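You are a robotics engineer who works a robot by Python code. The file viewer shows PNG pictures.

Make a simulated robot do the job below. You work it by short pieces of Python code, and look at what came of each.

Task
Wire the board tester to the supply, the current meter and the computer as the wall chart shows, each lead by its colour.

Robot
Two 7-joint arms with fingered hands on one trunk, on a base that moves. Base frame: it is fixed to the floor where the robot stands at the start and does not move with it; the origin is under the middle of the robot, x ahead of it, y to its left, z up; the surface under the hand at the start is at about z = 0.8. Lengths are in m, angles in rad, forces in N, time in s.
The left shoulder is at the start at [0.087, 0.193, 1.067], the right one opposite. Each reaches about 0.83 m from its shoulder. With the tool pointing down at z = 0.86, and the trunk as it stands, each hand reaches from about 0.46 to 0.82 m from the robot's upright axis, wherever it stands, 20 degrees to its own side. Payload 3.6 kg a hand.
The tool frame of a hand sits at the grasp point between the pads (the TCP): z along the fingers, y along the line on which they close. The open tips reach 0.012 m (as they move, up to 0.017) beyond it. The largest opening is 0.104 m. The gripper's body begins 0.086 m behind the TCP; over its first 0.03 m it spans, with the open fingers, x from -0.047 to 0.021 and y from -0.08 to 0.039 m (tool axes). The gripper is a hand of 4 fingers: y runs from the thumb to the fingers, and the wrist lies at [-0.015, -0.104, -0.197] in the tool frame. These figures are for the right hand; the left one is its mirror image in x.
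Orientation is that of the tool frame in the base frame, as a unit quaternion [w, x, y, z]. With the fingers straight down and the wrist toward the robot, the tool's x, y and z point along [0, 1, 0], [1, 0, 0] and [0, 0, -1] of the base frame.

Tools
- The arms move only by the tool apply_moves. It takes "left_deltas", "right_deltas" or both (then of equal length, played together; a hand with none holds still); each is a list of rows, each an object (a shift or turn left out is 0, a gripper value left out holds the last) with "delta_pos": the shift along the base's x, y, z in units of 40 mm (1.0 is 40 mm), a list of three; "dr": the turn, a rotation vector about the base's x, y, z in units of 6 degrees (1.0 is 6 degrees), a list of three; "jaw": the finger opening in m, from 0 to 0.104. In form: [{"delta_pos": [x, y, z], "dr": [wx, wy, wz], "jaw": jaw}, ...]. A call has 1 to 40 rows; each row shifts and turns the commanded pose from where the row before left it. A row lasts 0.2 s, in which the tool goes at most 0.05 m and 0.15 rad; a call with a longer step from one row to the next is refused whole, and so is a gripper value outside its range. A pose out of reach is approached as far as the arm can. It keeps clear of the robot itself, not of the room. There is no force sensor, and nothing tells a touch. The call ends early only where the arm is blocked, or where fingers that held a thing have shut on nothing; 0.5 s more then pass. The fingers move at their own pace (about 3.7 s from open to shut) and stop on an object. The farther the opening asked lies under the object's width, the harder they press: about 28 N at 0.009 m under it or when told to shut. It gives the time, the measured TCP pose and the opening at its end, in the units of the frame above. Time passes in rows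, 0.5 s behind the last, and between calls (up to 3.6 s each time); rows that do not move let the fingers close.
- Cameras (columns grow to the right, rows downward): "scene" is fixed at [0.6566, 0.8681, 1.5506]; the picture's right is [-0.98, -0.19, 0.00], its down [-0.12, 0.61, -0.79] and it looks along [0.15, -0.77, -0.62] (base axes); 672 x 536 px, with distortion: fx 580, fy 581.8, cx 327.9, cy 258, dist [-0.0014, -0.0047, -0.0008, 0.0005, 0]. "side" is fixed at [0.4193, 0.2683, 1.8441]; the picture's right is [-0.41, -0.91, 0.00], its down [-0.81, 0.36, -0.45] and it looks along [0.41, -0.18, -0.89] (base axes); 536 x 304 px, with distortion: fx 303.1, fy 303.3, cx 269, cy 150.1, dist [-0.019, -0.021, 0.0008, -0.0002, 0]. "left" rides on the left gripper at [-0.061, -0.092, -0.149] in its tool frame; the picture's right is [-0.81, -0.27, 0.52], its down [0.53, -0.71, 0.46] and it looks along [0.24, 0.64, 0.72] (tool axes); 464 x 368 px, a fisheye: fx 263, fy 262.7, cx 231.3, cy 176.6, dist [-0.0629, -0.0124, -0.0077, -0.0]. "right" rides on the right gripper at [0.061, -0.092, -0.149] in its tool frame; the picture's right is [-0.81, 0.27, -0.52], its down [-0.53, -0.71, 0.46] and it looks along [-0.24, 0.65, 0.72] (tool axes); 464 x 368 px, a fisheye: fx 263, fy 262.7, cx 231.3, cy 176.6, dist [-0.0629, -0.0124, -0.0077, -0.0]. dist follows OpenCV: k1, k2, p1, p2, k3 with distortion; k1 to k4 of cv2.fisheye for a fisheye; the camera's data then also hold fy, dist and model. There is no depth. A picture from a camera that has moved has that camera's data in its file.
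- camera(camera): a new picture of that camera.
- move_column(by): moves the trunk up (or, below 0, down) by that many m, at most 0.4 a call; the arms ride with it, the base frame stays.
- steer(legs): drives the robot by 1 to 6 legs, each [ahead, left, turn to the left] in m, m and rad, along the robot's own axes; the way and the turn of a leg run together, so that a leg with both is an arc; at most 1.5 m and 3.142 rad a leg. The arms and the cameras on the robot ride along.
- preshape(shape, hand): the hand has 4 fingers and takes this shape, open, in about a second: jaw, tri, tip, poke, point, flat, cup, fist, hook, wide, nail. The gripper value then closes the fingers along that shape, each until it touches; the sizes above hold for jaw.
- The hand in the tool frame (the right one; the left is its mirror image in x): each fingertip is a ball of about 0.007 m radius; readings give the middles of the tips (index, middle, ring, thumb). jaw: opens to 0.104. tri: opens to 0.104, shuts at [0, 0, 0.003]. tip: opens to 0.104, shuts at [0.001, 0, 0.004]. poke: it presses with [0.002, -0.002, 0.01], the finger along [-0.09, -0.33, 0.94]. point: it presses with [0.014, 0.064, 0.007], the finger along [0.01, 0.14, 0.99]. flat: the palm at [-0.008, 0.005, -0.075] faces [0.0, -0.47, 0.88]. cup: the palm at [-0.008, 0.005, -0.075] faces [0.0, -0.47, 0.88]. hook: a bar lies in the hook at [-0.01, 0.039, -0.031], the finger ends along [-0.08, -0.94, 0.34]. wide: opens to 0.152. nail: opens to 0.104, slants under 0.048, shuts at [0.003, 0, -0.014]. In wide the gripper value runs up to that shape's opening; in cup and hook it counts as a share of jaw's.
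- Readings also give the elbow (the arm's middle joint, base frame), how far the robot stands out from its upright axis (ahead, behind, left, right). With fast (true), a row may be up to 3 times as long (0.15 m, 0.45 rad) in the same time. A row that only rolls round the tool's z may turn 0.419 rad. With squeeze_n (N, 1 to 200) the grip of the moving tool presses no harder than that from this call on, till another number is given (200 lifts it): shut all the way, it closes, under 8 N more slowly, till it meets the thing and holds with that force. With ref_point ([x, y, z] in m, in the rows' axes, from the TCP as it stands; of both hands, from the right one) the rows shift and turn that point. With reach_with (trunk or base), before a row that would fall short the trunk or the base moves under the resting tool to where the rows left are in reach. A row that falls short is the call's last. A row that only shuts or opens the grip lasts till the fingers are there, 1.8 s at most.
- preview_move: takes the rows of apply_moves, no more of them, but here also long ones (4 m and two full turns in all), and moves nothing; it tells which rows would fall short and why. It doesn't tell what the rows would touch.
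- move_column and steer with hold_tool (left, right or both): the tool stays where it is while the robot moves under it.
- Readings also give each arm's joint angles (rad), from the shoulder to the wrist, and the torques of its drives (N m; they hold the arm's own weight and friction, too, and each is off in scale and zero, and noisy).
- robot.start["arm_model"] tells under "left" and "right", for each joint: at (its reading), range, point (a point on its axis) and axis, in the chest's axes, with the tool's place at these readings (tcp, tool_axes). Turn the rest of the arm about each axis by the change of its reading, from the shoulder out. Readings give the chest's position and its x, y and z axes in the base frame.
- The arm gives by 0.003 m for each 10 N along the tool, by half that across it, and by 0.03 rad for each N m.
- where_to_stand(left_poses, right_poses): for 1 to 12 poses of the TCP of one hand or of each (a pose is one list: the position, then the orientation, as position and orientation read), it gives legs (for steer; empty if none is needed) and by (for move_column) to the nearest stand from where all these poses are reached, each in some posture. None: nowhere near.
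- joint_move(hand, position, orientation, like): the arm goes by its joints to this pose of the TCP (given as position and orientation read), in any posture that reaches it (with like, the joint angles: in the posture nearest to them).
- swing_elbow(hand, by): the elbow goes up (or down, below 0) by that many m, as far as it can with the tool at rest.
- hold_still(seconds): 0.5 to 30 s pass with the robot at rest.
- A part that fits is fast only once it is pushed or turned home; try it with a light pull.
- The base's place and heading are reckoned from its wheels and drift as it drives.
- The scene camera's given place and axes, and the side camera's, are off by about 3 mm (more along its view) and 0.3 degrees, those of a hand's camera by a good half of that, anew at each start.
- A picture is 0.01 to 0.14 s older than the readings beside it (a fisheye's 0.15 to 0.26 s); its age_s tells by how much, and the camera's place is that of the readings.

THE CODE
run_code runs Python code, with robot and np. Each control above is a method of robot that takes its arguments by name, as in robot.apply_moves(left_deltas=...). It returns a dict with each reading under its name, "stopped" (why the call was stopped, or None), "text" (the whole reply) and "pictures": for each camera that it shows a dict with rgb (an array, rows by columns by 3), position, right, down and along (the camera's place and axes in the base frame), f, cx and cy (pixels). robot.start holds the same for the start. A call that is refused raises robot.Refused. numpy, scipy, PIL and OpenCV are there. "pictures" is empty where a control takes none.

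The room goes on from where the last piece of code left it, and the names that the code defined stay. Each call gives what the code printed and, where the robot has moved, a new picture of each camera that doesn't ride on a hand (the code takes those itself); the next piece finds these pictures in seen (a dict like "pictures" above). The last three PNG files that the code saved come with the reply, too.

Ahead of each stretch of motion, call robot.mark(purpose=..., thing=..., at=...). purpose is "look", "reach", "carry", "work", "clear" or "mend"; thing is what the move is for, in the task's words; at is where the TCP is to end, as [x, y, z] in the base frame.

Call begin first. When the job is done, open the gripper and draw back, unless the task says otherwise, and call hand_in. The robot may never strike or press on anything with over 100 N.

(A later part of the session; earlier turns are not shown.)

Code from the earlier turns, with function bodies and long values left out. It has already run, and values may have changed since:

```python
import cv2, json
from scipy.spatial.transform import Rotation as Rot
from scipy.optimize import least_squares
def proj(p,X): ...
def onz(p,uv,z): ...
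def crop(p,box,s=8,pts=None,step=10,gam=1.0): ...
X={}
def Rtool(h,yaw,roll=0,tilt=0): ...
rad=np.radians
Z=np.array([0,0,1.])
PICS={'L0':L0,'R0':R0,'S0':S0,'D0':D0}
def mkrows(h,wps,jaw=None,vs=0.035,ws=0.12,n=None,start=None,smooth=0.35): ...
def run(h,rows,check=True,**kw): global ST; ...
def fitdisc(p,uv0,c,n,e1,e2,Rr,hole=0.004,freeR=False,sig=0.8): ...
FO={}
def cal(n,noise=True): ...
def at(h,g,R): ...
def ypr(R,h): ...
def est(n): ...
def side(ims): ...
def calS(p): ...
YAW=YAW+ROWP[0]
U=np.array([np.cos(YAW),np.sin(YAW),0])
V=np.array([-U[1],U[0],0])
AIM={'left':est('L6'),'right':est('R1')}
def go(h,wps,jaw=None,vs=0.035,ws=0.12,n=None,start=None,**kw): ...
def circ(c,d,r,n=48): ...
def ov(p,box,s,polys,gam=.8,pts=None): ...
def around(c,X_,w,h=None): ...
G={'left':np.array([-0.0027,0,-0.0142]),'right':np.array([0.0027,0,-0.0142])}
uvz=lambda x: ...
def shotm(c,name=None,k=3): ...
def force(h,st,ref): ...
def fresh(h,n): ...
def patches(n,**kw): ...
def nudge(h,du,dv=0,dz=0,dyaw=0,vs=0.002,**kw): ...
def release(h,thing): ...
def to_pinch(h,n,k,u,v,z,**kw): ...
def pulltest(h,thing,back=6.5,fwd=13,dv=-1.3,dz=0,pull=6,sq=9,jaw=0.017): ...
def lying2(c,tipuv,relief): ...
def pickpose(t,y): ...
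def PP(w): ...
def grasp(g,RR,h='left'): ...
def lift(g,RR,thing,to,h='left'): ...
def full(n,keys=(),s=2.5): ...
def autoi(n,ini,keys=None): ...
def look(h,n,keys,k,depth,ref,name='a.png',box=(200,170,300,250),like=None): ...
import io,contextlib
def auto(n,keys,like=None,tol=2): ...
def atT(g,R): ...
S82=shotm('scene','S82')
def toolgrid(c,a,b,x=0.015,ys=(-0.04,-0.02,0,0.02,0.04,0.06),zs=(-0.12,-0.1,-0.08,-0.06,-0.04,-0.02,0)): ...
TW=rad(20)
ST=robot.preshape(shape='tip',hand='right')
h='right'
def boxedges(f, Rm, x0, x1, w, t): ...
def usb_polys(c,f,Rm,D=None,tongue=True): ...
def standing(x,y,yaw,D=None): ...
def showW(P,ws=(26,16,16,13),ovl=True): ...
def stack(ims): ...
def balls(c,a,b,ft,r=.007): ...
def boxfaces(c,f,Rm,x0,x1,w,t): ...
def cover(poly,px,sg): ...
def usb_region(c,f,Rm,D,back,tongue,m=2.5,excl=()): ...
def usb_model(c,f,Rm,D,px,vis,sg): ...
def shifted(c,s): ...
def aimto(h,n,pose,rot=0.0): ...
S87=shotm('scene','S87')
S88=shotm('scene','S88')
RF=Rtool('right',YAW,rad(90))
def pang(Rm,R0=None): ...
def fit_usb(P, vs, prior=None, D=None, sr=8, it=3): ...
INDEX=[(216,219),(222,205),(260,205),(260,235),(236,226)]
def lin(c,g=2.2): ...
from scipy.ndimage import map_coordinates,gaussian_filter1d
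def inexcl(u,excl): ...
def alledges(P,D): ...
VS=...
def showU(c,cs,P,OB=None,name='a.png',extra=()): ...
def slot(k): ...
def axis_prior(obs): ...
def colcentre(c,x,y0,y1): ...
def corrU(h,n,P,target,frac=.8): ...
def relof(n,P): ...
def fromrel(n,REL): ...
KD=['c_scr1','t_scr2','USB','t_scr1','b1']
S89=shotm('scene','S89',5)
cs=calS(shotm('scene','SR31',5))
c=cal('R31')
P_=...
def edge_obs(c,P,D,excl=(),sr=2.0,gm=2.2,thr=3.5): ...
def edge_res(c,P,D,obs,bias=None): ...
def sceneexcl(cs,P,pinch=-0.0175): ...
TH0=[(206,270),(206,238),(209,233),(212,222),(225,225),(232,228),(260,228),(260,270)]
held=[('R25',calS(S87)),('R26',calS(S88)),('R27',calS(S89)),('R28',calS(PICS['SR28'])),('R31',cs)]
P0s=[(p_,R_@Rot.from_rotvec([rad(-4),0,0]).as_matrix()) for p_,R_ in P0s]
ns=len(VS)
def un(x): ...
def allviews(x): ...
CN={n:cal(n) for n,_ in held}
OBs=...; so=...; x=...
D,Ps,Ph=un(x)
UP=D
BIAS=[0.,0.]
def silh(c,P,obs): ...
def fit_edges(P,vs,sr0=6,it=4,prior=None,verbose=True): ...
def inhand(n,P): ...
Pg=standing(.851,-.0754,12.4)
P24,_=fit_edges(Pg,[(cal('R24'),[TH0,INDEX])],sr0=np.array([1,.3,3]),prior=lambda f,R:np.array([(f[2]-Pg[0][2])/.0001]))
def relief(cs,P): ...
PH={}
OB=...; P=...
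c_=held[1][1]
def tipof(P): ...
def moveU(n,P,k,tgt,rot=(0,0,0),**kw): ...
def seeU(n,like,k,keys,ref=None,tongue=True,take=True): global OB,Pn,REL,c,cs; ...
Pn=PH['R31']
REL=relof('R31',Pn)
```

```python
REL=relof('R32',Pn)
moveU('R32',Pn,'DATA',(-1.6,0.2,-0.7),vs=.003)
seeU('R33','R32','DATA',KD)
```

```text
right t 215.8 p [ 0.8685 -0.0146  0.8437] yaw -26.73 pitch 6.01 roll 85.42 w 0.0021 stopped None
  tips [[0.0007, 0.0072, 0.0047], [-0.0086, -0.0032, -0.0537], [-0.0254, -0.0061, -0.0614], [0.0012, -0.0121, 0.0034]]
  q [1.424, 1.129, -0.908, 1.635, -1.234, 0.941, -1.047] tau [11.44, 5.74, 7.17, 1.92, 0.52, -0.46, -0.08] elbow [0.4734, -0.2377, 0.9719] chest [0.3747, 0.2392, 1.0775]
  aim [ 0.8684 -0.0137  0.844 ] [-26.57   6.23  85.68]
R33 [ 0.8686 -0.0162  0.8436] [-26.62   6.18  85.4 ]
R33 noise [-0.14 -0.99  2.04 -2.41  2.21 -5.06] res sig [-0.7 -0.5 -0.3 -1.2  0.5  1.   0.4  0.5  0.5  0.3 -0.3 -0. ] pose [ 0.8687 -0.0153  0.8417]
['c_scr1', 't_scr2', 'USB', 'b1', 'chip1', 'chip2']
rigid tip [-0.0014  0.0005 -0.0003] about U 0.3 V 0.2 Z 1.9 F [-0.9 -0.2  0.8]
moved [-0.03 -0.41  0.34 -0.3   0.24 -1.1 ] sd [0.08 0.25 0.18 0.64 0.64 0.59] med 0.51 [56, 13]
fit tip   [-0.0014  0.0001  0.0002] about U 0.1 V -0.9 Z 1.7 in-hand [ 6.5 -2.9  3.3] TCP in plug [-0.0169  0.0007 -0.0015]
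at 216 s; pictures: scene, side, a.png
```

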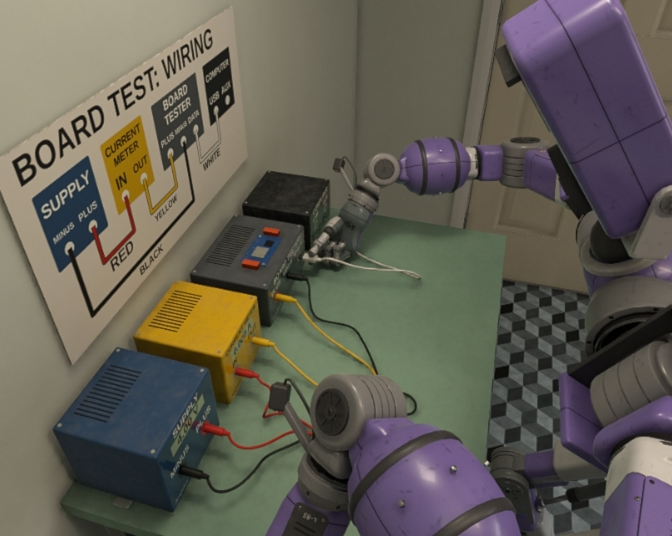

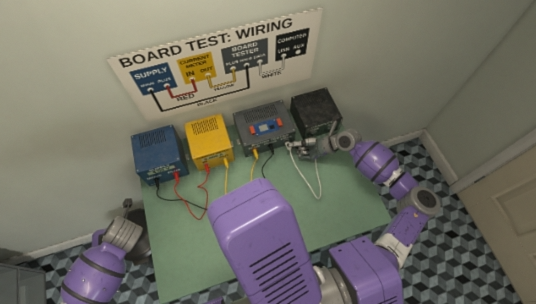

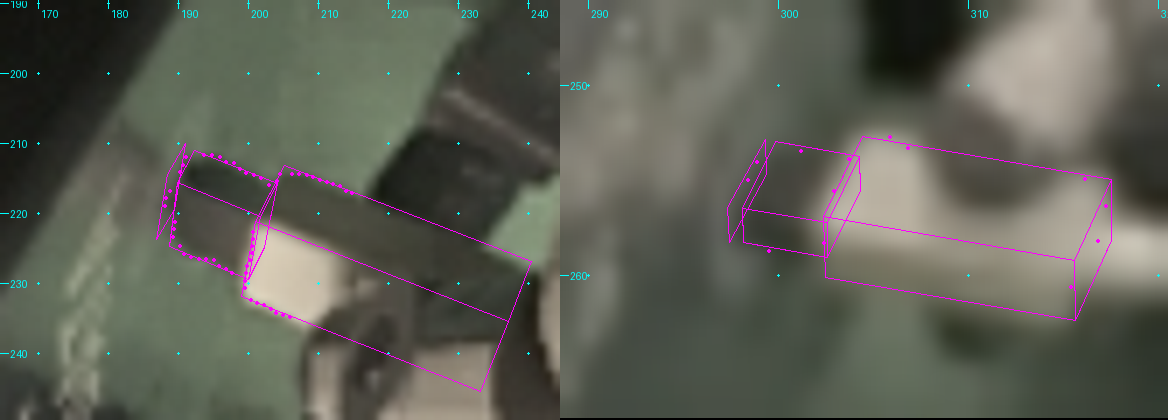

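```python
REL=relof('R33',Pn)
robot.mark(purpose='work',thing='white plug into the board tester DATA',at=(AIM[h][0]+0.010*U).tolist())
p,R=AIM[h]
go(h,[(p+(1.2*U+0.2*V-0.6*Z)*1e-3,R),(p+(4.2*U+0.2*V-0.6*Z)*1e-3,R)],vs=.0015)
seeU('R34','R33','DATA',KD,tongue=False)
side([crop(PICS[n],(175,200,245,245),8,gam=.55) for n in('R33','R34')]).save('b.png')
```

```text
right t 217.1 p [ 0.8715 -0.0133  0.8422] yaw -26.73 pitch 6.01 roll 85.42 w 0.0036 stopped None
  tips [[0.0012, 0.0081, 0.004], [-0.0082, -0.0027, -0.0546], [-0.025, -0.0062, -0.062], [0.0013, -0.0121, 0.0037]]
  q [1.431, 1.115, -0.909, 1.623, -1.241, 0.946, -1.045] tau [13.07, 6.06, 7.4, 1.75, 0.4, -1.02, 0.01] elbow [0.4791, -0.2358, 0.9709] chest [0.3745, 0.2392, 1.0775]
  aim [ 0.8726 -0.0139  0.8434] [-26.57   6.23  85.68]
R34 [ 0.871  -0.0154  0.843 ] [-26.63   6.01  85.33]
R34 noise [-1.29 -1.69  2.58 -2.76  1.33 -6.43] res sig [-0.7 -0.7 -0.3 -1.2  0.4  1.1 -0.1  0.1  0.9  1.2 -0.1 -0.3] pose [ 0.8725 -0.0144  0.8407]
['c_scr1', 't_scr2', 'USB', 'b1', 'chip1', 'chip2']
rigid tip [ 0.0024  0.0013 -0.0008] about U 0.1 V -0.8 Z 1.7 F [2.5 0.2 0.3]
moved [-1.01 -0.54  0.22  0.36  1.19 -0.67] sd [0.09 0.25 0.18 0.74 0.75 0.78] med 0.48 [37, 8]
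fit tip   [ 0.0015  0.0005 -0.0005] about U 0.5 V -1.4 Z 0.5 in-hand [ 6.9 -1.6  2.7] TCP in plug [-0.0159  0.0007 -0.0012]
at 217 s; pictures: scene, side, a.png, b.png
```

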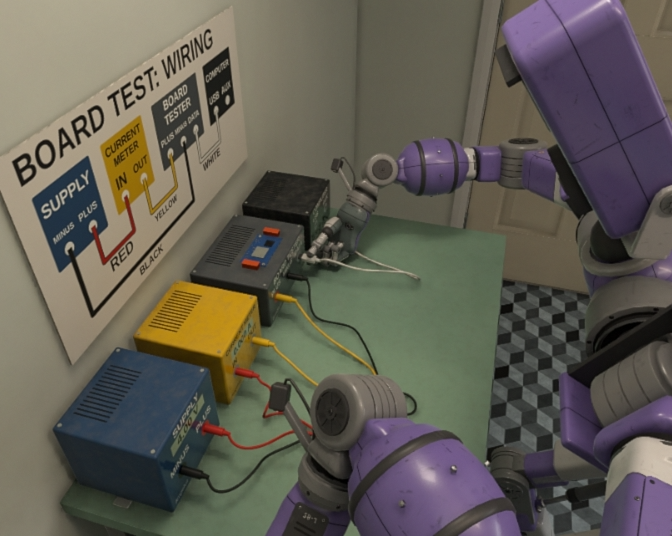

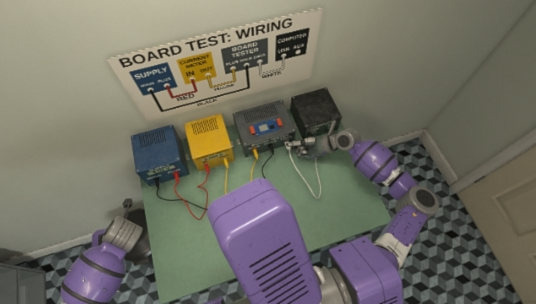

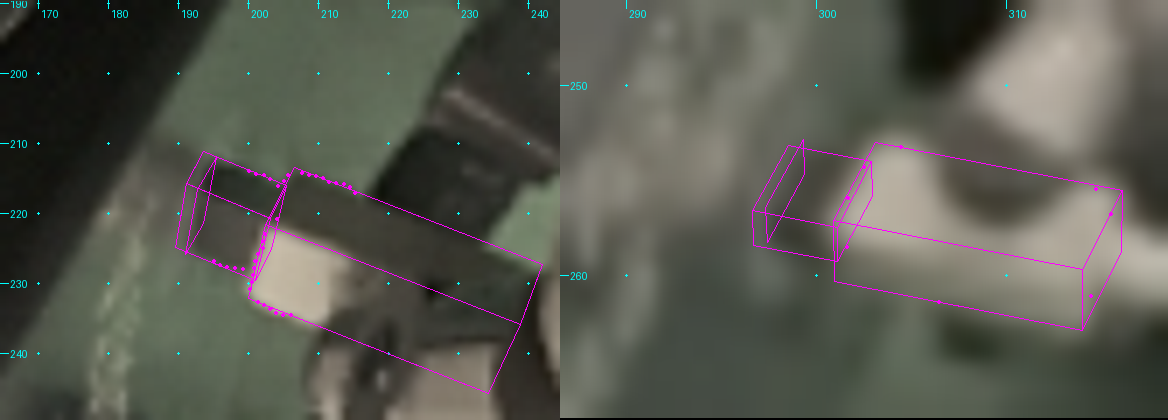

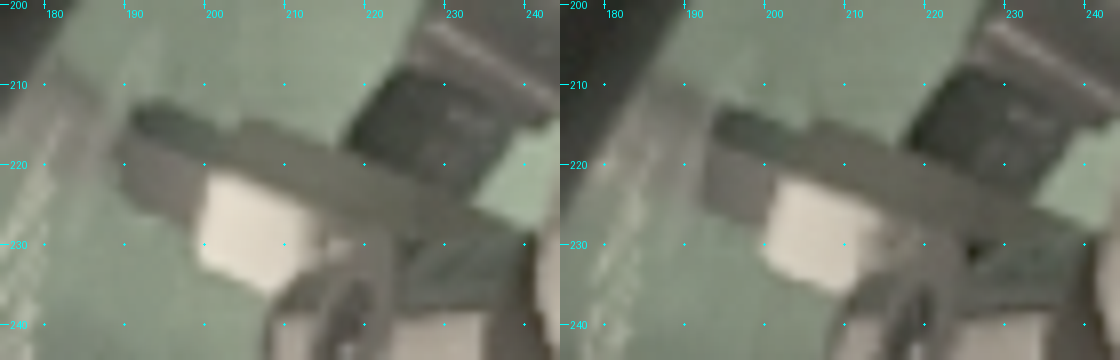

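```python
REL=relof('R34',Pn)
nudge(h,3.5,-0.5,0.5,vs=.0018)
seeU('R35','R34','DATA',KD,ref='R33',tongue=False)
side([crop(PICS[n],(175,200,245,245),8,gam=.55) for n in('R34','R35')]).save('b.png')
```

```text
right t 218.2 p [ 0.8744 -0.0144  0.8428] yaw -26.55 pitch 5.86 roll 85.30 w 0.0041 stopped None
  tips [[0.0012, 0.0081, 0.004], [-0.0081, -0.0021, -0.0597], [-0.0253, -0.0035, -0.0653], [-0.0001, -0.011, 0.0027]]
  q [1.436, 1.105, -0.909, 1.602, -1.239, 0.958, -1.054] tau [14.49, 5.34, 8.51, 0.96, 0.29, -1.82, 0.13] elbow [0.4844, -0.2321, 0.9711] chest [0.3741, 0.2391, 1.0776]
  aim [ 0.876  -0.0147  0.8439] [-26.57   6.23  85.68]
R35 [ 0.8758 -0.0171  0.8418] [-26.44   5.92  85.16]
R35 noise [ 1.08 -1.25  1.38 -4.03  0.35 -3.94] res sig [-0.5 -0.4  0.5 -1.1  0.1  0.5 -1.3  0.9  0.6  0.3  0.5 -0.1] pose [ 0.8749 -0.0168  0.8402]
['c_scr1', 't_scr2', 'USB', 'b1', 'chip1', 'chip2']
rigid tip [ 0.004  -0.0017 -0.0011] about U 0.4 V -1.2 Z 0.6 F [7.1 0.9 0.6]
moved [-1.5   1.95 -0.18 -1.18 -5.52 -3.01] sd [0.09 0.49 0.35 0.9  0.98 1.05] med 0.44 [38, 8]
fit tip   [ 0.0023  0.001  -0.0008] about U -0.8 V -4.3 Z 6.1 in-hand [ 5.9 -7.  -0.7] TCP in plug [-0.0145 -0.0001 -0.0016]
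at 218 s; pictures: scene, side, a.png, b.png
```

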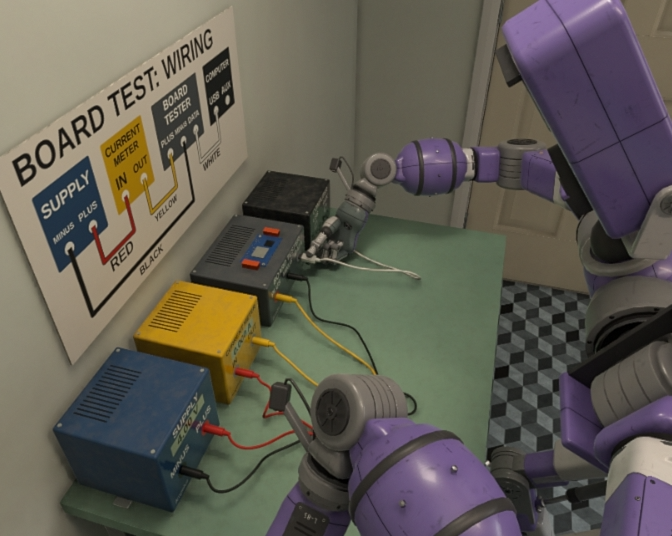

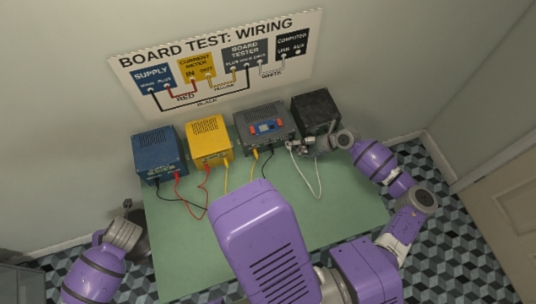

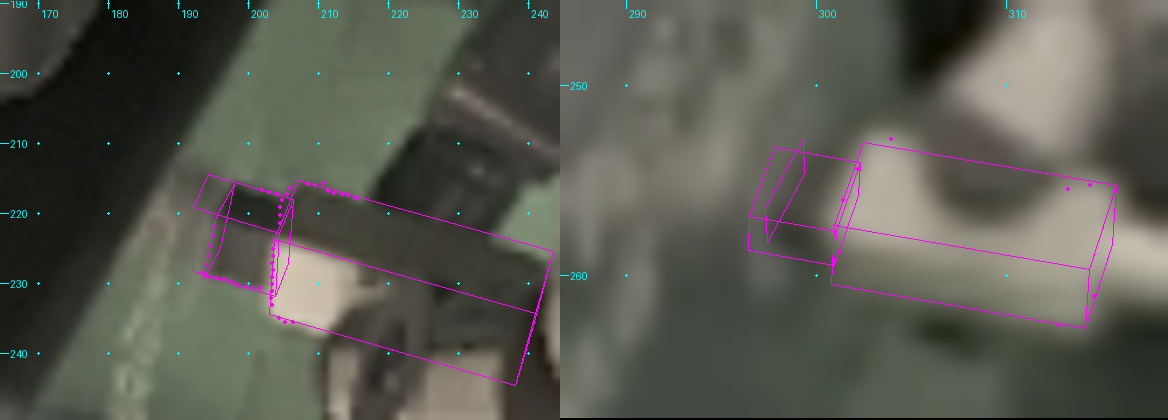

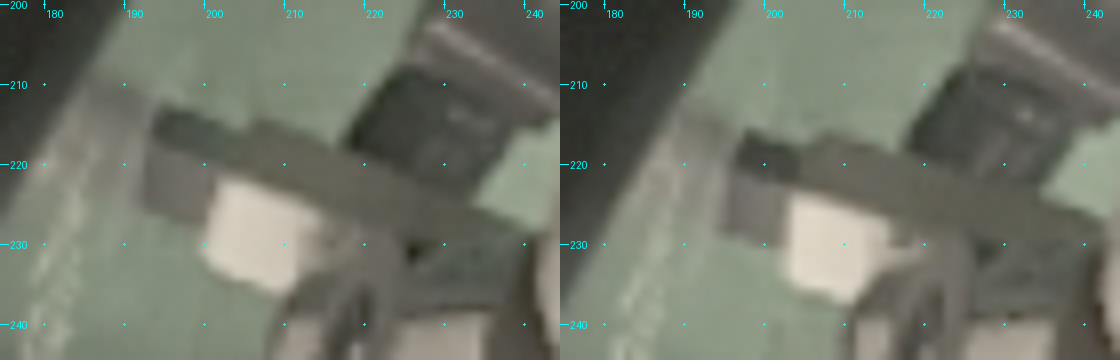

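```python
REL=relof('R35',Pn)
def onslot(n,k,P):
    # keep the tip in the slot, follow the hand with the pinch
    a,b=est(n); g=a+b@G[h]; Pr=fromrel(n,REL); loc=Pr[1].T@(g-Pr[0]); t=tipof(Pr); t2=X[k]+U*((t-X[k])@U)
    d1=(t-g)/np.linalg.norm(t-g); d2=(t2-g)/np.linalg.norm(t2-g); dR=Rot.from_rotvec(np.cross(d1,d2)).as_matrix()
    return (g+dR@(Pr[0]-g),dR@Pr[1])
def seeIn(n,like,k,keys,ref):
    global REL
    fresh(h,n); shotm('scene','S'+n,5)
    with contextlib.redirect_stdout(io.StringIO()): auto(n,keys,like=like)
    REL=relof(n,onslot(n,k,Pn)); seeU(n,like,k,keys,ref=ref,tongue=False,take=False); REL=relof(n,Pn)
    a,b=est(n); print('pinch',uvz(a+b@G[h]-X[k]))
    side([crop(PICS[m],(175,200,245,245),8,gam=.55) for m in(like,n)]).save('b.png')
nudge(h,1.5,2.4,1.8,vs=.002,squeeze_n=13)
seeIn('R36','R35','DATA',KD,'R33')
```

```text
right t 219.1 p [ 0.8741 -0.0122  0.8451] yaw -26.55 pitch 5.86 roll 85.30 w 0.0052 stopped None
  tips [[0.0012, 0.0081, 0.004], [-0.0081, -0.0021, -0.0597], [-0.0253, -0.0035, -0.0653], [0.0014, -0.0102, 0.0029]]
  q [1.442, 1.101, -0.911, 1.606, -1.246, 0.958, -1.044] tau [13.98, 5.39, 8.59, 1.87, 0.45, -1.84, 0.11] elbow [0.485, -0.232, 0.9732] chest [0.3742, 0.239, 1.0776]
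  aim [ 0.8778 -0.0125  0.8457] [-26.57   6.23  85.68]
R36 [ 0.876  -0.0162  0.8425] [-26.6    6.    85.17]
R36 noise [-1.19 -0.81  2.14 -4.8   0.8  -5.35] res sig [-0.8 -0.4 -0.1 -1.4  0.3  0.9 -1.1  1.5  1.6  0.6  0.2 -0.9] pose [ 0.877  -0.0147  0.8414]
['c_scr1', 't_scr2', 'USB', 'b1', 'chip1', 'chip2']
rigid tip [0.0046 0.     0.    ] about U -0.7 V -3.4 Z -1.9 F [6.2 1.7 1.3]
moved [-1.17 -0.18 -0.07  1.09 -3.46  0.57] sd [0.09 0.25 0.18 0.86 0.78 0.81] med 0.51 [32, 8]
fit tip   [ 0.0034  0.0003 -0.0001] about U 0.3 V -2.8 Z 1.6 in-hand [ 6.8 -2.7  1.2] TCP in plug [-0.0134 -0.     -0.0005]
pinch [-0.0191 -0.0009 -0.0012]
at 219 s; pictures: scene, side, a.png, b.png
```

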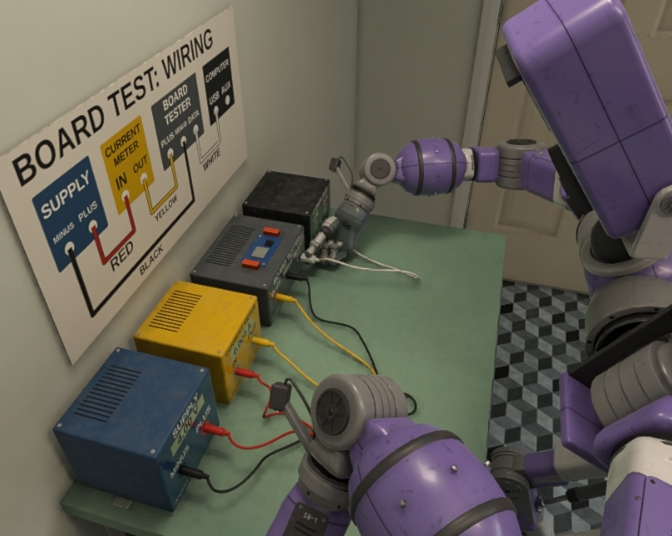

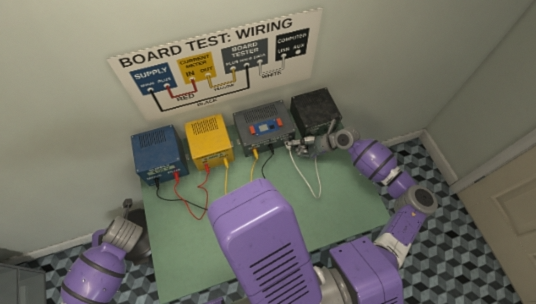

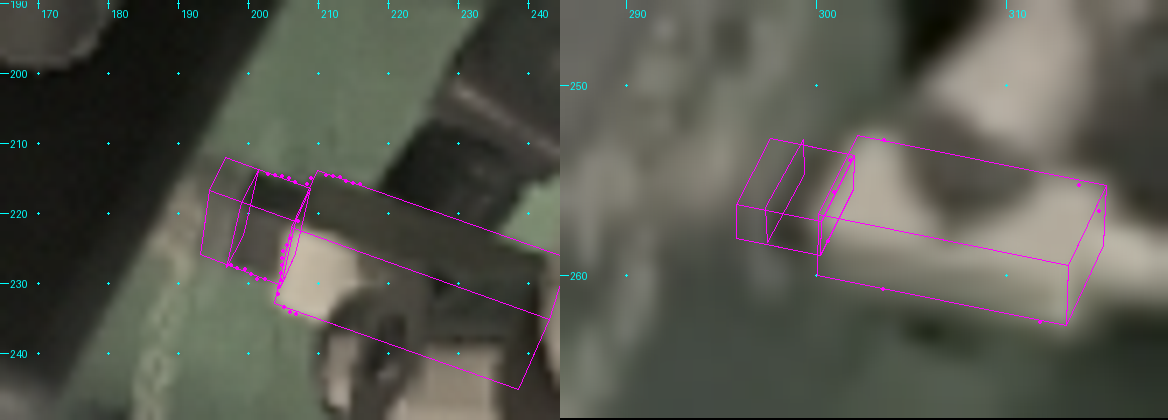

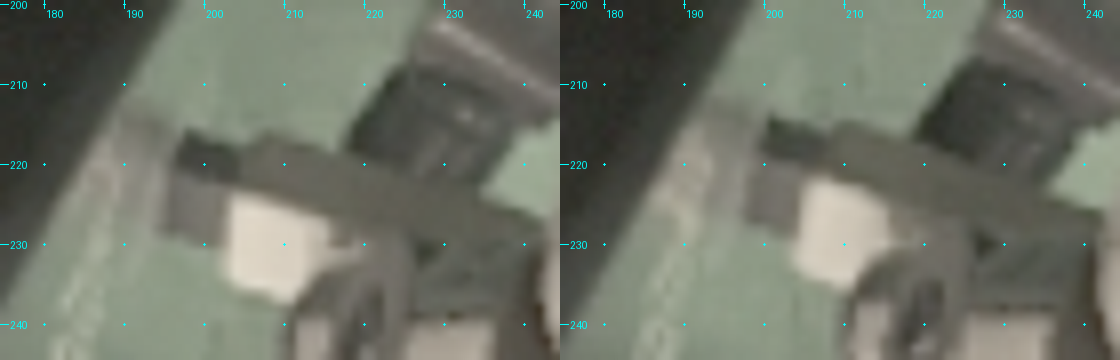

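```python
nudge(h,9,0.4,1.6,vs=.003,squeeze_n=24)
seeIn('R37','R36','DATA',KD,'R33')
```

```text
right t 220.4 p [ 0.8806 -0.0137  0.8454] yaw -26.39 pitch 5.73 roll 85.09 w 0.0037 stopped None
  tips [[0.0012, 0.0081, 0.004], [-0.0081, -0.0021, -0.0597], [-0.0253, -0.0035, -0.0653], [0.0011, -0.0096, 0.0014]]
  q [1.459, 1.077, -0.911, 1.571, -1.25, 0.983, -1.051] tau [16.86, 4.09, 9.87, 0.8, 0.18, -3.24, 0.29] elbow [0.4923, -0.2277, 0.9706] chest [0.3739, 0.24, 1.0785]
  aim [ 0.8868 -0.0129  0.8473] [-26.57   6.23  85.68]
R37 [ 0.8813 -0.0149  0.8443] [-26.32   5.7   85.06]
R37 noise [-0.79 -2.14  0.82 -0.56  0.33 -6.52] res sig [-0.2  0.3 -0.2 -1.2 -1.3  0.6  1.2  0.7  0.4 -0.7] pose [ 0.8825 -0.0157  0.8426]
['c_scr1', 't_scr2', 'b1', 'chip1', 'chip2']
rigid tip [0.0089 0.     0.    ] about U 0.0 V -0.1 Z 2.1 F [14.4  3.5  1.3]
moved [-0.19  0.72 -0.57  1.55 -1.93 -3.04] sd [0.09 0.23 0.19 1.19 0.82 0.97] med 0.6 [25, 9]
fit tip   [ 0.0087  0.001  -0.0001] about U 1.6 V -3.1 Z 4.0 in-hand [ 8.4 -4.8  0.6] TCP in plug [-0.0132 -0.0013 -0.0008]
pinch [-0.0136 -0.0013 -0.    ]
at 220 s; pictures: scene, side, a.png, b.png
```

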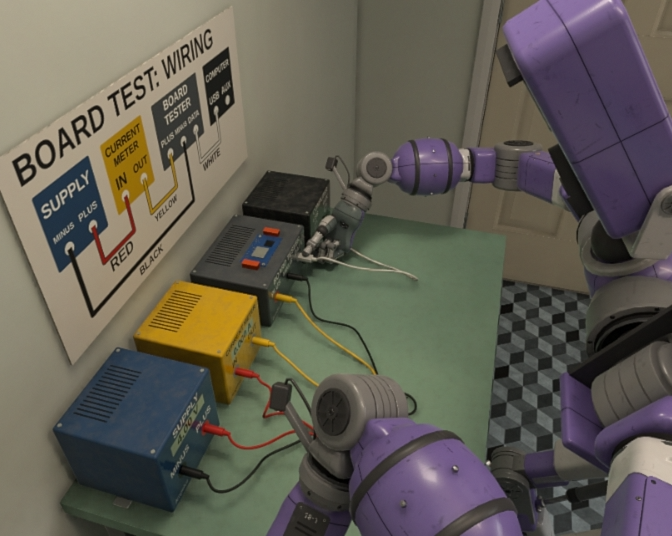

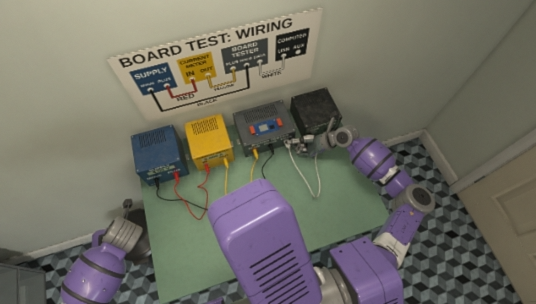

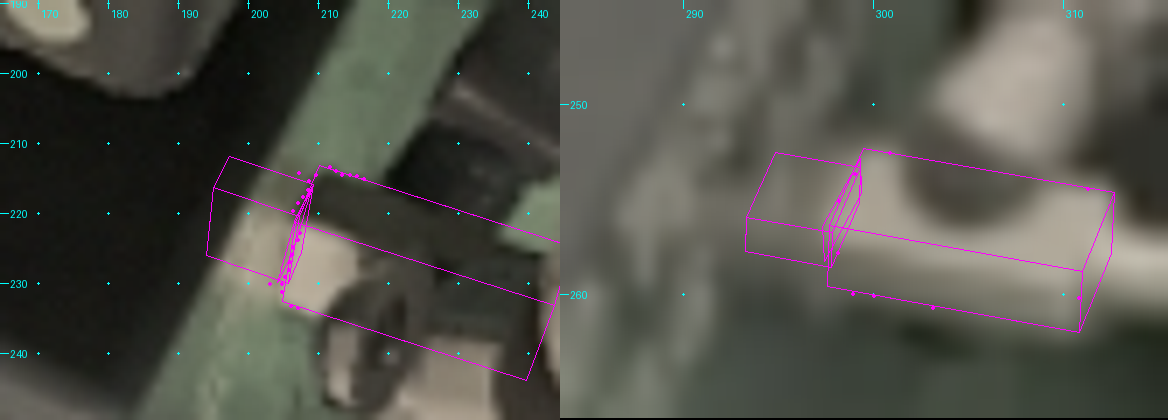

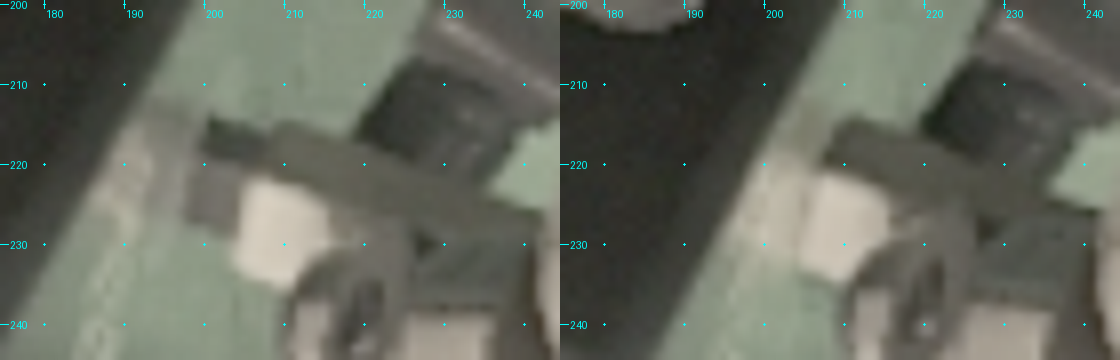

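```python
nudge(h,2.5,0,0,vs=.002)
KD=['c_scr1','t_scr2','b1']
fresh(h,'R38'); print(force(h,ST,PICS['R33']['st']))
robot.mark(purpose='work',thing='light pull on white plug in the board tester DATA',at=(AIM[h][0]-0.013*U).tolist())
nudge(h,-13,-1.2,-1.6,vs=.004,squeeze_n=13)
fresh(h,'R40'); print(force(h,ST,PICS['R33']['st']))
auto('R38',KD,like='R37'); auto('R40',KD,like='R37')
HOME={k:(X[k],RF) for k in('DATA','USB')}
cs=calS(shotm('scene','SR40',5))
stack([side([crop(PICS[m],(185,205,245,245),7,gam=.55) for m in('R37','R38','R40')]),side([ov(cal(m),(185,205,245,245),7,usb_polys(cal(m),*HOME['DATA'],tongue=False),gam=.55) for m in('R38','R40')]+[ov(cs,around(cs,X['DATA']-.01*U,14,10),14,usb_polys(cs,*HOME['DATA'],tongue=False),gam=.7)])]).save('a.png')
for m in('R38','R40'): a,b=est(m); print('pinch',uvz(a+b@G[h]-X['DATA']))
```

```text
right t 220.9 p [ 0.881  -0.0138  0.8455] yaw -26.13 pitch 5.66 roll 84.98 w 0.0037 stopped None
  tips [[0.0012, 0.0081, 0.004], [-0.0081, -0.0021, -0.0597], [-0.0253, -0.0035, -0.0653], [-0.0008, -0.0099, 0.0019]]
  q [1.463, 1.073, -0.911, 1.564, -1.25, 0.988, -1.052] tau [18.48, 4.18, 10.97, -0.05, 0.16, -3.9, 0.4] elbow [0.4928, -0.2289, 0.9681] chest [0.3736, 0.24, 1.0785]
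  aim [ 0.8893 -0.0131  0.8473] [-26.57   6.23  85.68]
R38 [ 0.8811 -0.0153  0.8441] [-26.29   5.58  84.97]
[17.5  2.9  2.4]
right t 222.4 p [ 0.8791 -0.0135  0.8448] yaw -26.72 pitch 5.98 roll 85.50 w 0.0035 stopped None
  tips [[0.0029, 0.0078, 0.0041], [-0.0081, -0.0021, -0.0597], [-0.0253, -0.0035, -0.0653], [0.0046, -0.0111, 0.0034]]
  q [1.44, 1.1, -0.904, 1.604, -1.248, 0.956, -1.042] tau [12.43, 6.39, 6.75, 2.39, 0.6, 0.13, -0.21] elbow [0.4871, -0.2328, 0.9701] chest [0.3755, 0.2407, 1.0768]
  aim [ 0.8762 -0.0131  0.8457] [-26.57   6.23  85.68]
R40 [ 0.8782 -0.0149  0.8436] [-26.73   6.04  85.39]
[-3.8 -1.2  1.1]
R38 noise [-0.94 -1.73  0.69 -0.41  0.18 -5.3 ] res sig [-0.3  0.5  0.1 -1.3 -0.3  1.   0.8  0.6 -0.3 -1.2] pose [ 0.8824 -0.0159  0.8428]
['c_scr1', 't_scr2', 'b1', 'chip1', 'chip2']
R40 noise [-0.57 -1.17  0.45 -0.76  0.83 -7.72] res sig [-0.1  0.5 -0.1 -1.1  0.3  2.   0.6  0.  -0.6 -1.2] pose [ 0.8787 -0.0153  0.8427]
['c_scr1', 't_scr2', 'b1', 'chip1', 'chip2']
pinch [-0.0137 -0.0016  0.0002]
pinch [-0.0174 -0.0013  0.0001]
at 223 s; pictures: scene, side, a.png
```

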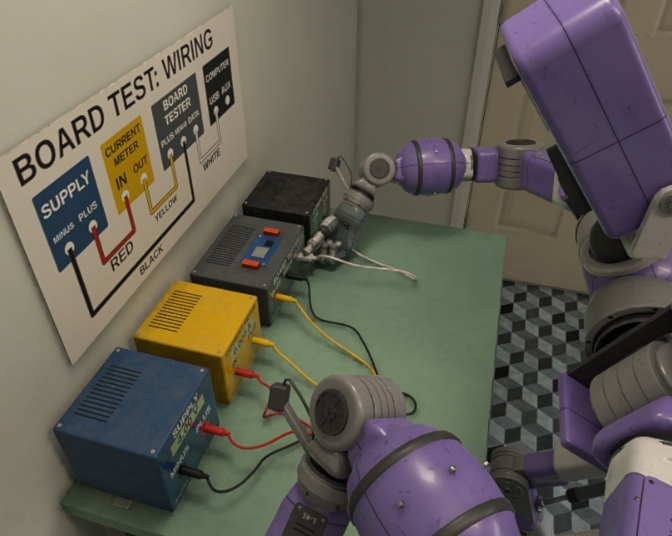

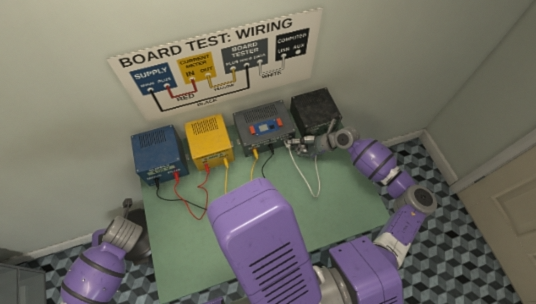

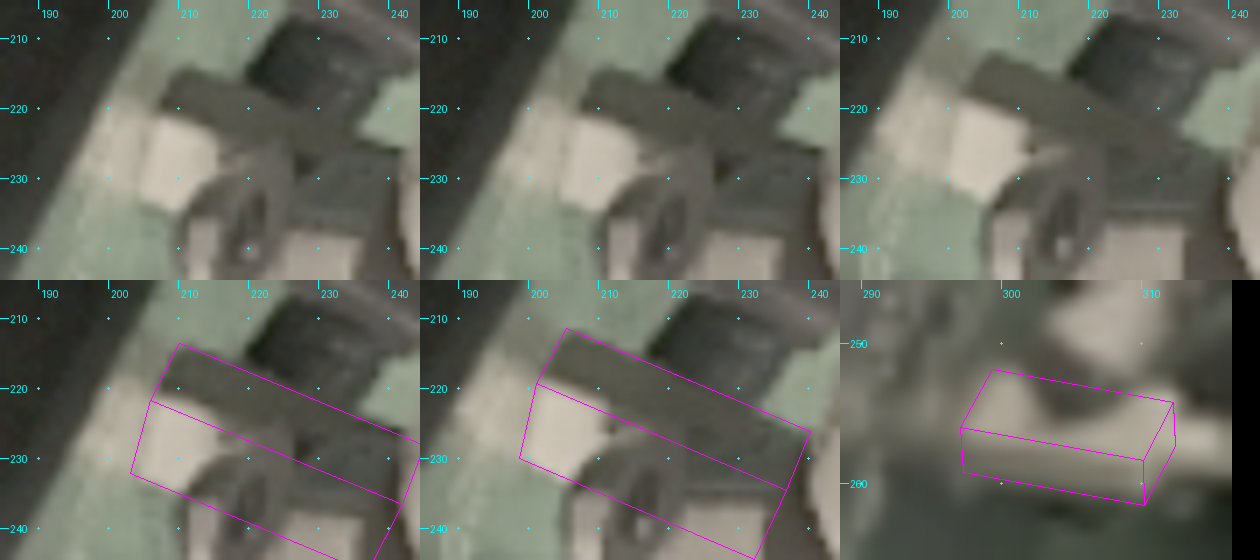

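```python
c=cal('R40')
Pg=standing(.8592,-.1172,9.6)
full('R40',[],2).save('b.png')
ov(c,around(c,Pg[0]-0.012*Pg[1][:,0],60,40),8,usb_polys(c,*Pg),gam=.8).save('a.png')
```

```text
at 223 s; pictures: b.png, a.png
```

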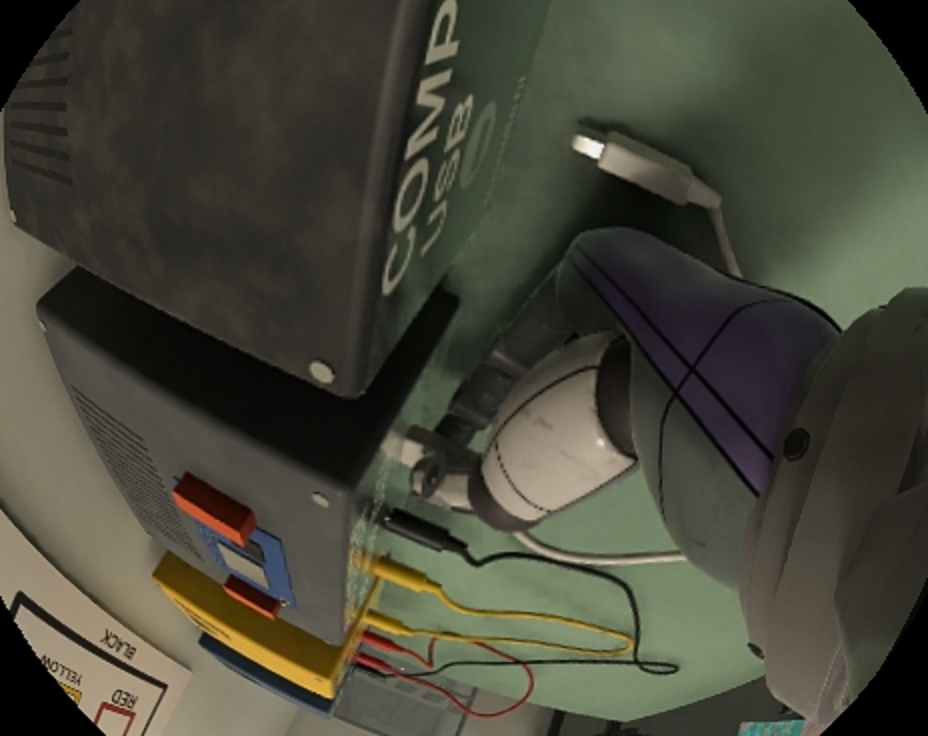

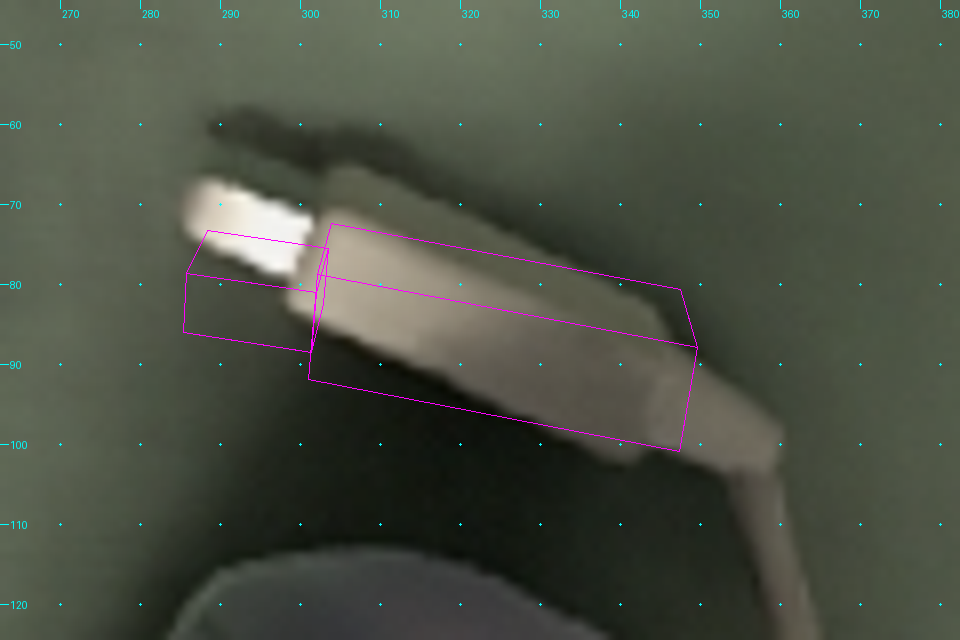

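```python
def fit_standing(P,vs):
    z0=0.7995+UP['W']/2
    return fit_edges(P,vs,sr0=np.array([.5,.2,5]),prior=lambda f,R:np.array([(f[2]-z0)/.0001]))
f2=onz(c,np.array((300.5,76.5)),0.8134); r2=onz(c,np.array((343.5,95.5)),0.8134); y2=np.degrees(np.arctan2(*(f2-r2)[[1,0]])); print(f2,y2)
P2,_=fit_standing(standing(f2[0],f2[1],y2),[(c,[(352,97,8)])]); y2=np.degrees(np.arctan2(P2[1][1,0],P2[1][0,0])); print(P2[0],y2)
g2=P2[0]-0.018*P2[1][:,0]; g2[2]=0.8088; Rp=Rtool(h,rad(y2),rad(-5),TW)
robot.mark(purpose='clear',thing='white plug in the board tester DATA',at=(AIM[h][0]-0.03*V+0.01*Z).tolist())
p,R=AIM[h]; p1=p+0.003*U
run(h,mkrows(h,[(p1,R)],0.019,n=1,start=(p,R))+[{'jaw':0.019}],check=False); AIM[h]=(p1,R)
g0=p1+R@G[h]
robot.mark(purpose='reach',thing='second plug of the white lead',at=at(h,g2,Rp)[0].tolist())
wps=[at(h,g0+(-6*U-18*V+3*Z)*1e-3,Rtool(h,YAW,rad(70),TW)),at(h,g0+(-22*U-48*V+18*Z)*1e-3,Rtool(h,YAW,rad(42),TW)),at(h,g2+0.04*Z+0.008*V,Rtool(h,rad(y2),rad(3),TW)),at(h,g2+0.021*Z,Rp)]
print(ST['right_grip_width'])
```

```text
[ 0.8611 -0.1222  0.8134] -4.906809683405212
moved [ 0.26 -0.16 -0.01 -0.22 -0.04  0.85] sd [0.06 0.07 0.1  0.48 0.2  0.17] med 0.45 [128]
[ 0.8614 -0.1223  0.8064] -5.756945337308847
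right t 223.5 p [ 0.8796 -0.0147  0.8454] yaw -26.72 pitch 5.98 roll 85.50 w 0.0126 stopped None
  tips [[0.0006, 0.013, 0.0034], [-0.0085, -0.0016, -0.058], [-0.0253, -0.0049, -0.0643], [0.004, -0.0158, 0.0031]]
  q [1.445, 1.093, -0.904, 1.592, -1.248, 0.965, -1.049] tau [12.6, 5.72, 6.66, 2.08, 0.47, -0.48, -0.06] elbow [0.4873, -0.232, 0.9738] chest [0.3742, 0.2389, 1.079]
0.0126
at 224 s; pictures: scene, side
```

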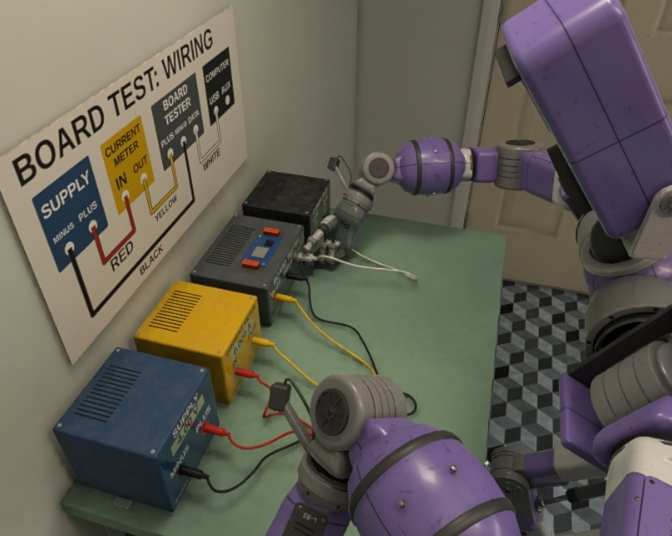

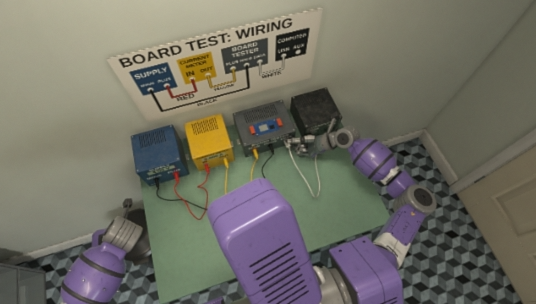

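```python
rows=mkrows(h,wps,None,.018,.11,None,AIM[h]); rows[2]['jaw']=0.024
run(h,rows); AIM[h]=wps[-1]
KU=['USB','AUX','t_scr2','c_scr1','c_scr2']
fresh(h,'R41'); auto('R41',KU,like='R21'); a,b=est('R41'); c=cal('R41'); cs=calS(shotm('scene','SR41',5))
print(ypr(b,h),'pinch-g',a+b@G[h]-g2)
side([ov(c,(175,190,265,270),6,usb_polys(c,*P2),gam=.7),ov(cs,(288,228,352,272),10,usb_polys(cs,*P2)+usb_polys(cs,*HOME['DATA'],tongue=False),gam=.7)]).save('a.png')
full('R41',list(FO['R41']),2).save('b.png')
```

```text
right t 227.2 p [ 0.8425 -0.1198  0.834 ] yaw -3.94 pitch 19.80 roll -5.49 w 0.0235 stopped None
  tips [[0.0002, 0.0193, 0.004], [-0.0093, -0.0045, -0.0473], [-0.0251, -0.0075, -0.0552], [0.0003, -0.0203, 0.0032]]
  q [2.039, 0.899, -1.597, 1.868, -2.37, 1.918, -0.562] tau [13.83, 0.15, 6.16, 0.32, -0.68, 0.4, 0.03] elbow [0.5689, -0.1973, 1.0321] chest [0.3744, 0.239, 1.0788]
R41 [ 0.8436 -0.1209  0.8344] [-3.91 19.96 -5.69]
R41 noise [-0.66 -0.1   2.15 -2.45 -0.21  5.5 ] res sig [-0.2 -1.5  0.1  1.7] pose [ 0.8442 -0.122   0.8326]
['USB', 'AUX']
[-4.21 20.16 -5.55] pinch-g [ 0.002  -0.0009  0.0204]
at 227 s; pictures: scene, side, a.png, b.png
```

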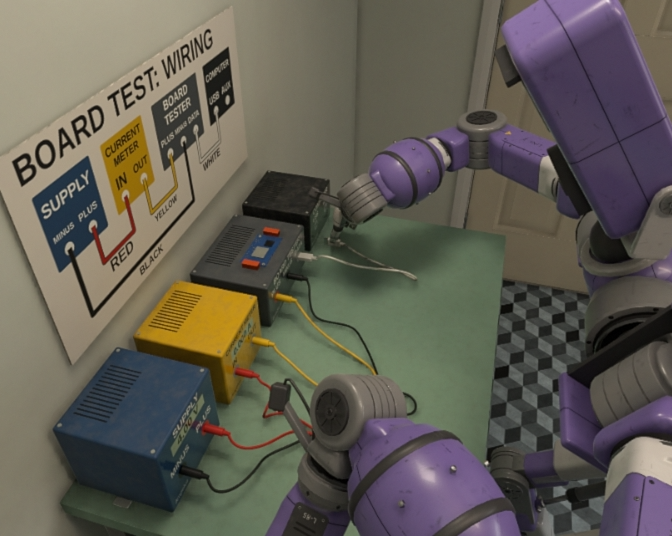

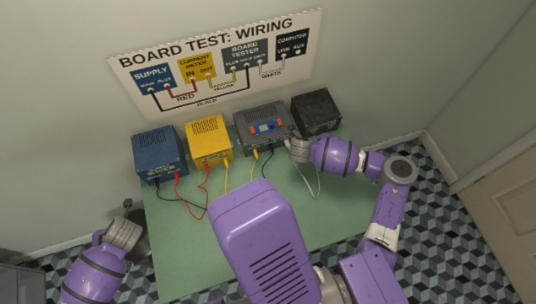

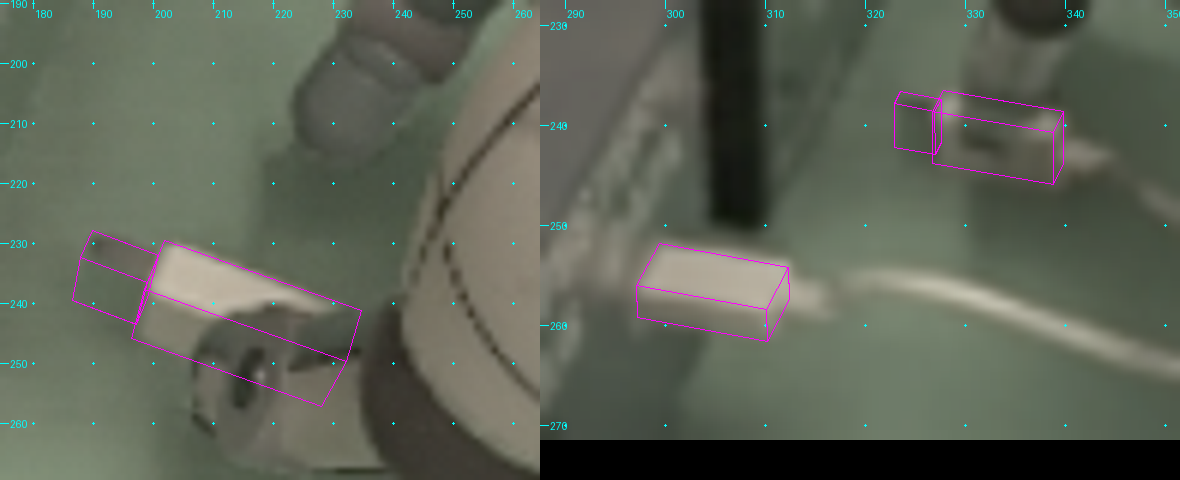

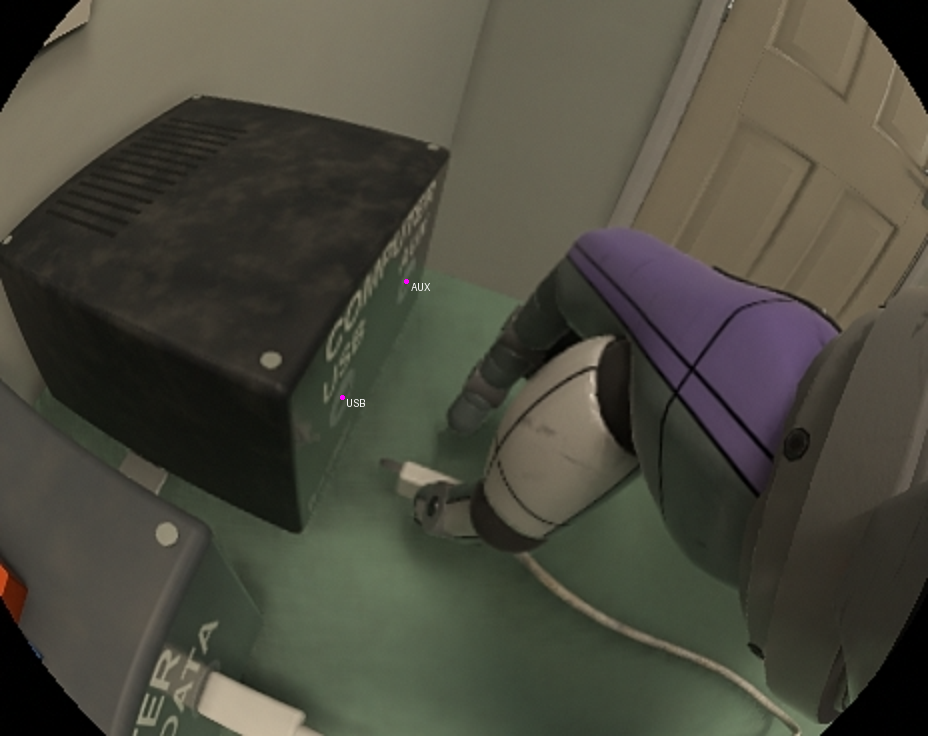

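```python
autoi('R41',{k:np.array(v)*1.25 for k,v in {'c_scr1':(270.5,360),'t_scr2':(166.5,535),'USB':(343,398),'AUX':(406,283),'c_scr2':(7.5,240)}.items()})
a,b=est('R41'); c=cal('R41')
P2,OB=fit_standing(P2,[(c,[(220,252,14),(235,248,11)])]); y2=np.degrees(np.arctan2(P2[1][1,0],P2[1][0,0])); print(P2[0],y2)
g2=P2[0]-0.0185*P2[1][:,0]; g2[2]=0.8088; print(ypr(b,h),'pinch-g',a+b@G[h]-g2)
mid=(X['USB']+X['AUX'])/2; e=uvz(X['c_scr1']-mid); print('c_scr1',e,'c_scr2',uvz(X['c_scr2']-mid), 't_scr2',uvz(X['t_scr2']-mid))
X['c_scr3']=mid+e[0]*U-e[1]*V+e[2]*Z
obs=[]; ims=[]
for n in ['R21','R22','R23','R25','R41']:
    c_=cal(n); u0=proj(c_,X['c_scr3'])[0]; u=fitdisc(PICS[n],u0,X['c_scr3'],Z,U,V,0.0025,0)[0]; print(n,(u-u0).round(2)); obs.append((c_,u)); ims.append(ov(c_,around(c_,X['c_scr3'],7),12,[proj(c_,circ(X['c_scr3'],Z,.0025))]))
c_=calS(S82); ims.append(ov(c_,around(c_,X['c_scr3'],7),12,[proj(c_,circ(X['c_scr3'],Z,.0025))]))
stack([side(ims),side([ov(c,(175,210,245,265),7,usb_polys(c,*P2),gam=.7),ov(c,(70,310,170,368),6,usb_polys(c,*HOME['DATA'],tongue=False),gam=.8)])]).save('a.png')
```

```text
R41 noise [  0.64  -3.09  -0.63 -12.07  -3.79   3.07] res sig [ 2.3 -1.6 -0.  -2.2 -1.2  2.3  0.8  1.  -4.4  0.1] pose [ 0.844  -0.1207  0.8358]
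[]
R41 noise [  0.83  -3.78  -0.51 -17.82  -4.94   1.52] res sig [ 1.5 -1.9 -0.2 -1.2  0.   0.5 -0.   3.2 -3.9 -0. ] pose [ 0.8439 -0.1204  0.8356]
['c_scr1', 't_scr2', 'USB', 'AUX', 'c_scr2']
moved [-1.12  0.17  0.01 -0.1  -0.04  1.91] sd [0.09 0.11 0.1  0.46 0.2  0.46] med 0.36 [59]
[ 0.8602 -0.1222  0.8065] -7.664964419514103
[-4.41 19.98 -4.57] pinch-g [ 0.0032 -0.0001  0.0235]
c_scr1 [0.0081 0.0674 0.0503] c_scr2 [0.1415 0.069  0.0507] t_scr2 [0.008  0.1187 0.0501]
R21 [ 0.31 -0.55]
R22 [ 2.61 -1.83]
R23 [ 3.27 -1.15]
R25 [ 1.74 -2.4 ]
R41 [ 0.32 -1.82]
at 227 s; pictures: a.png
```

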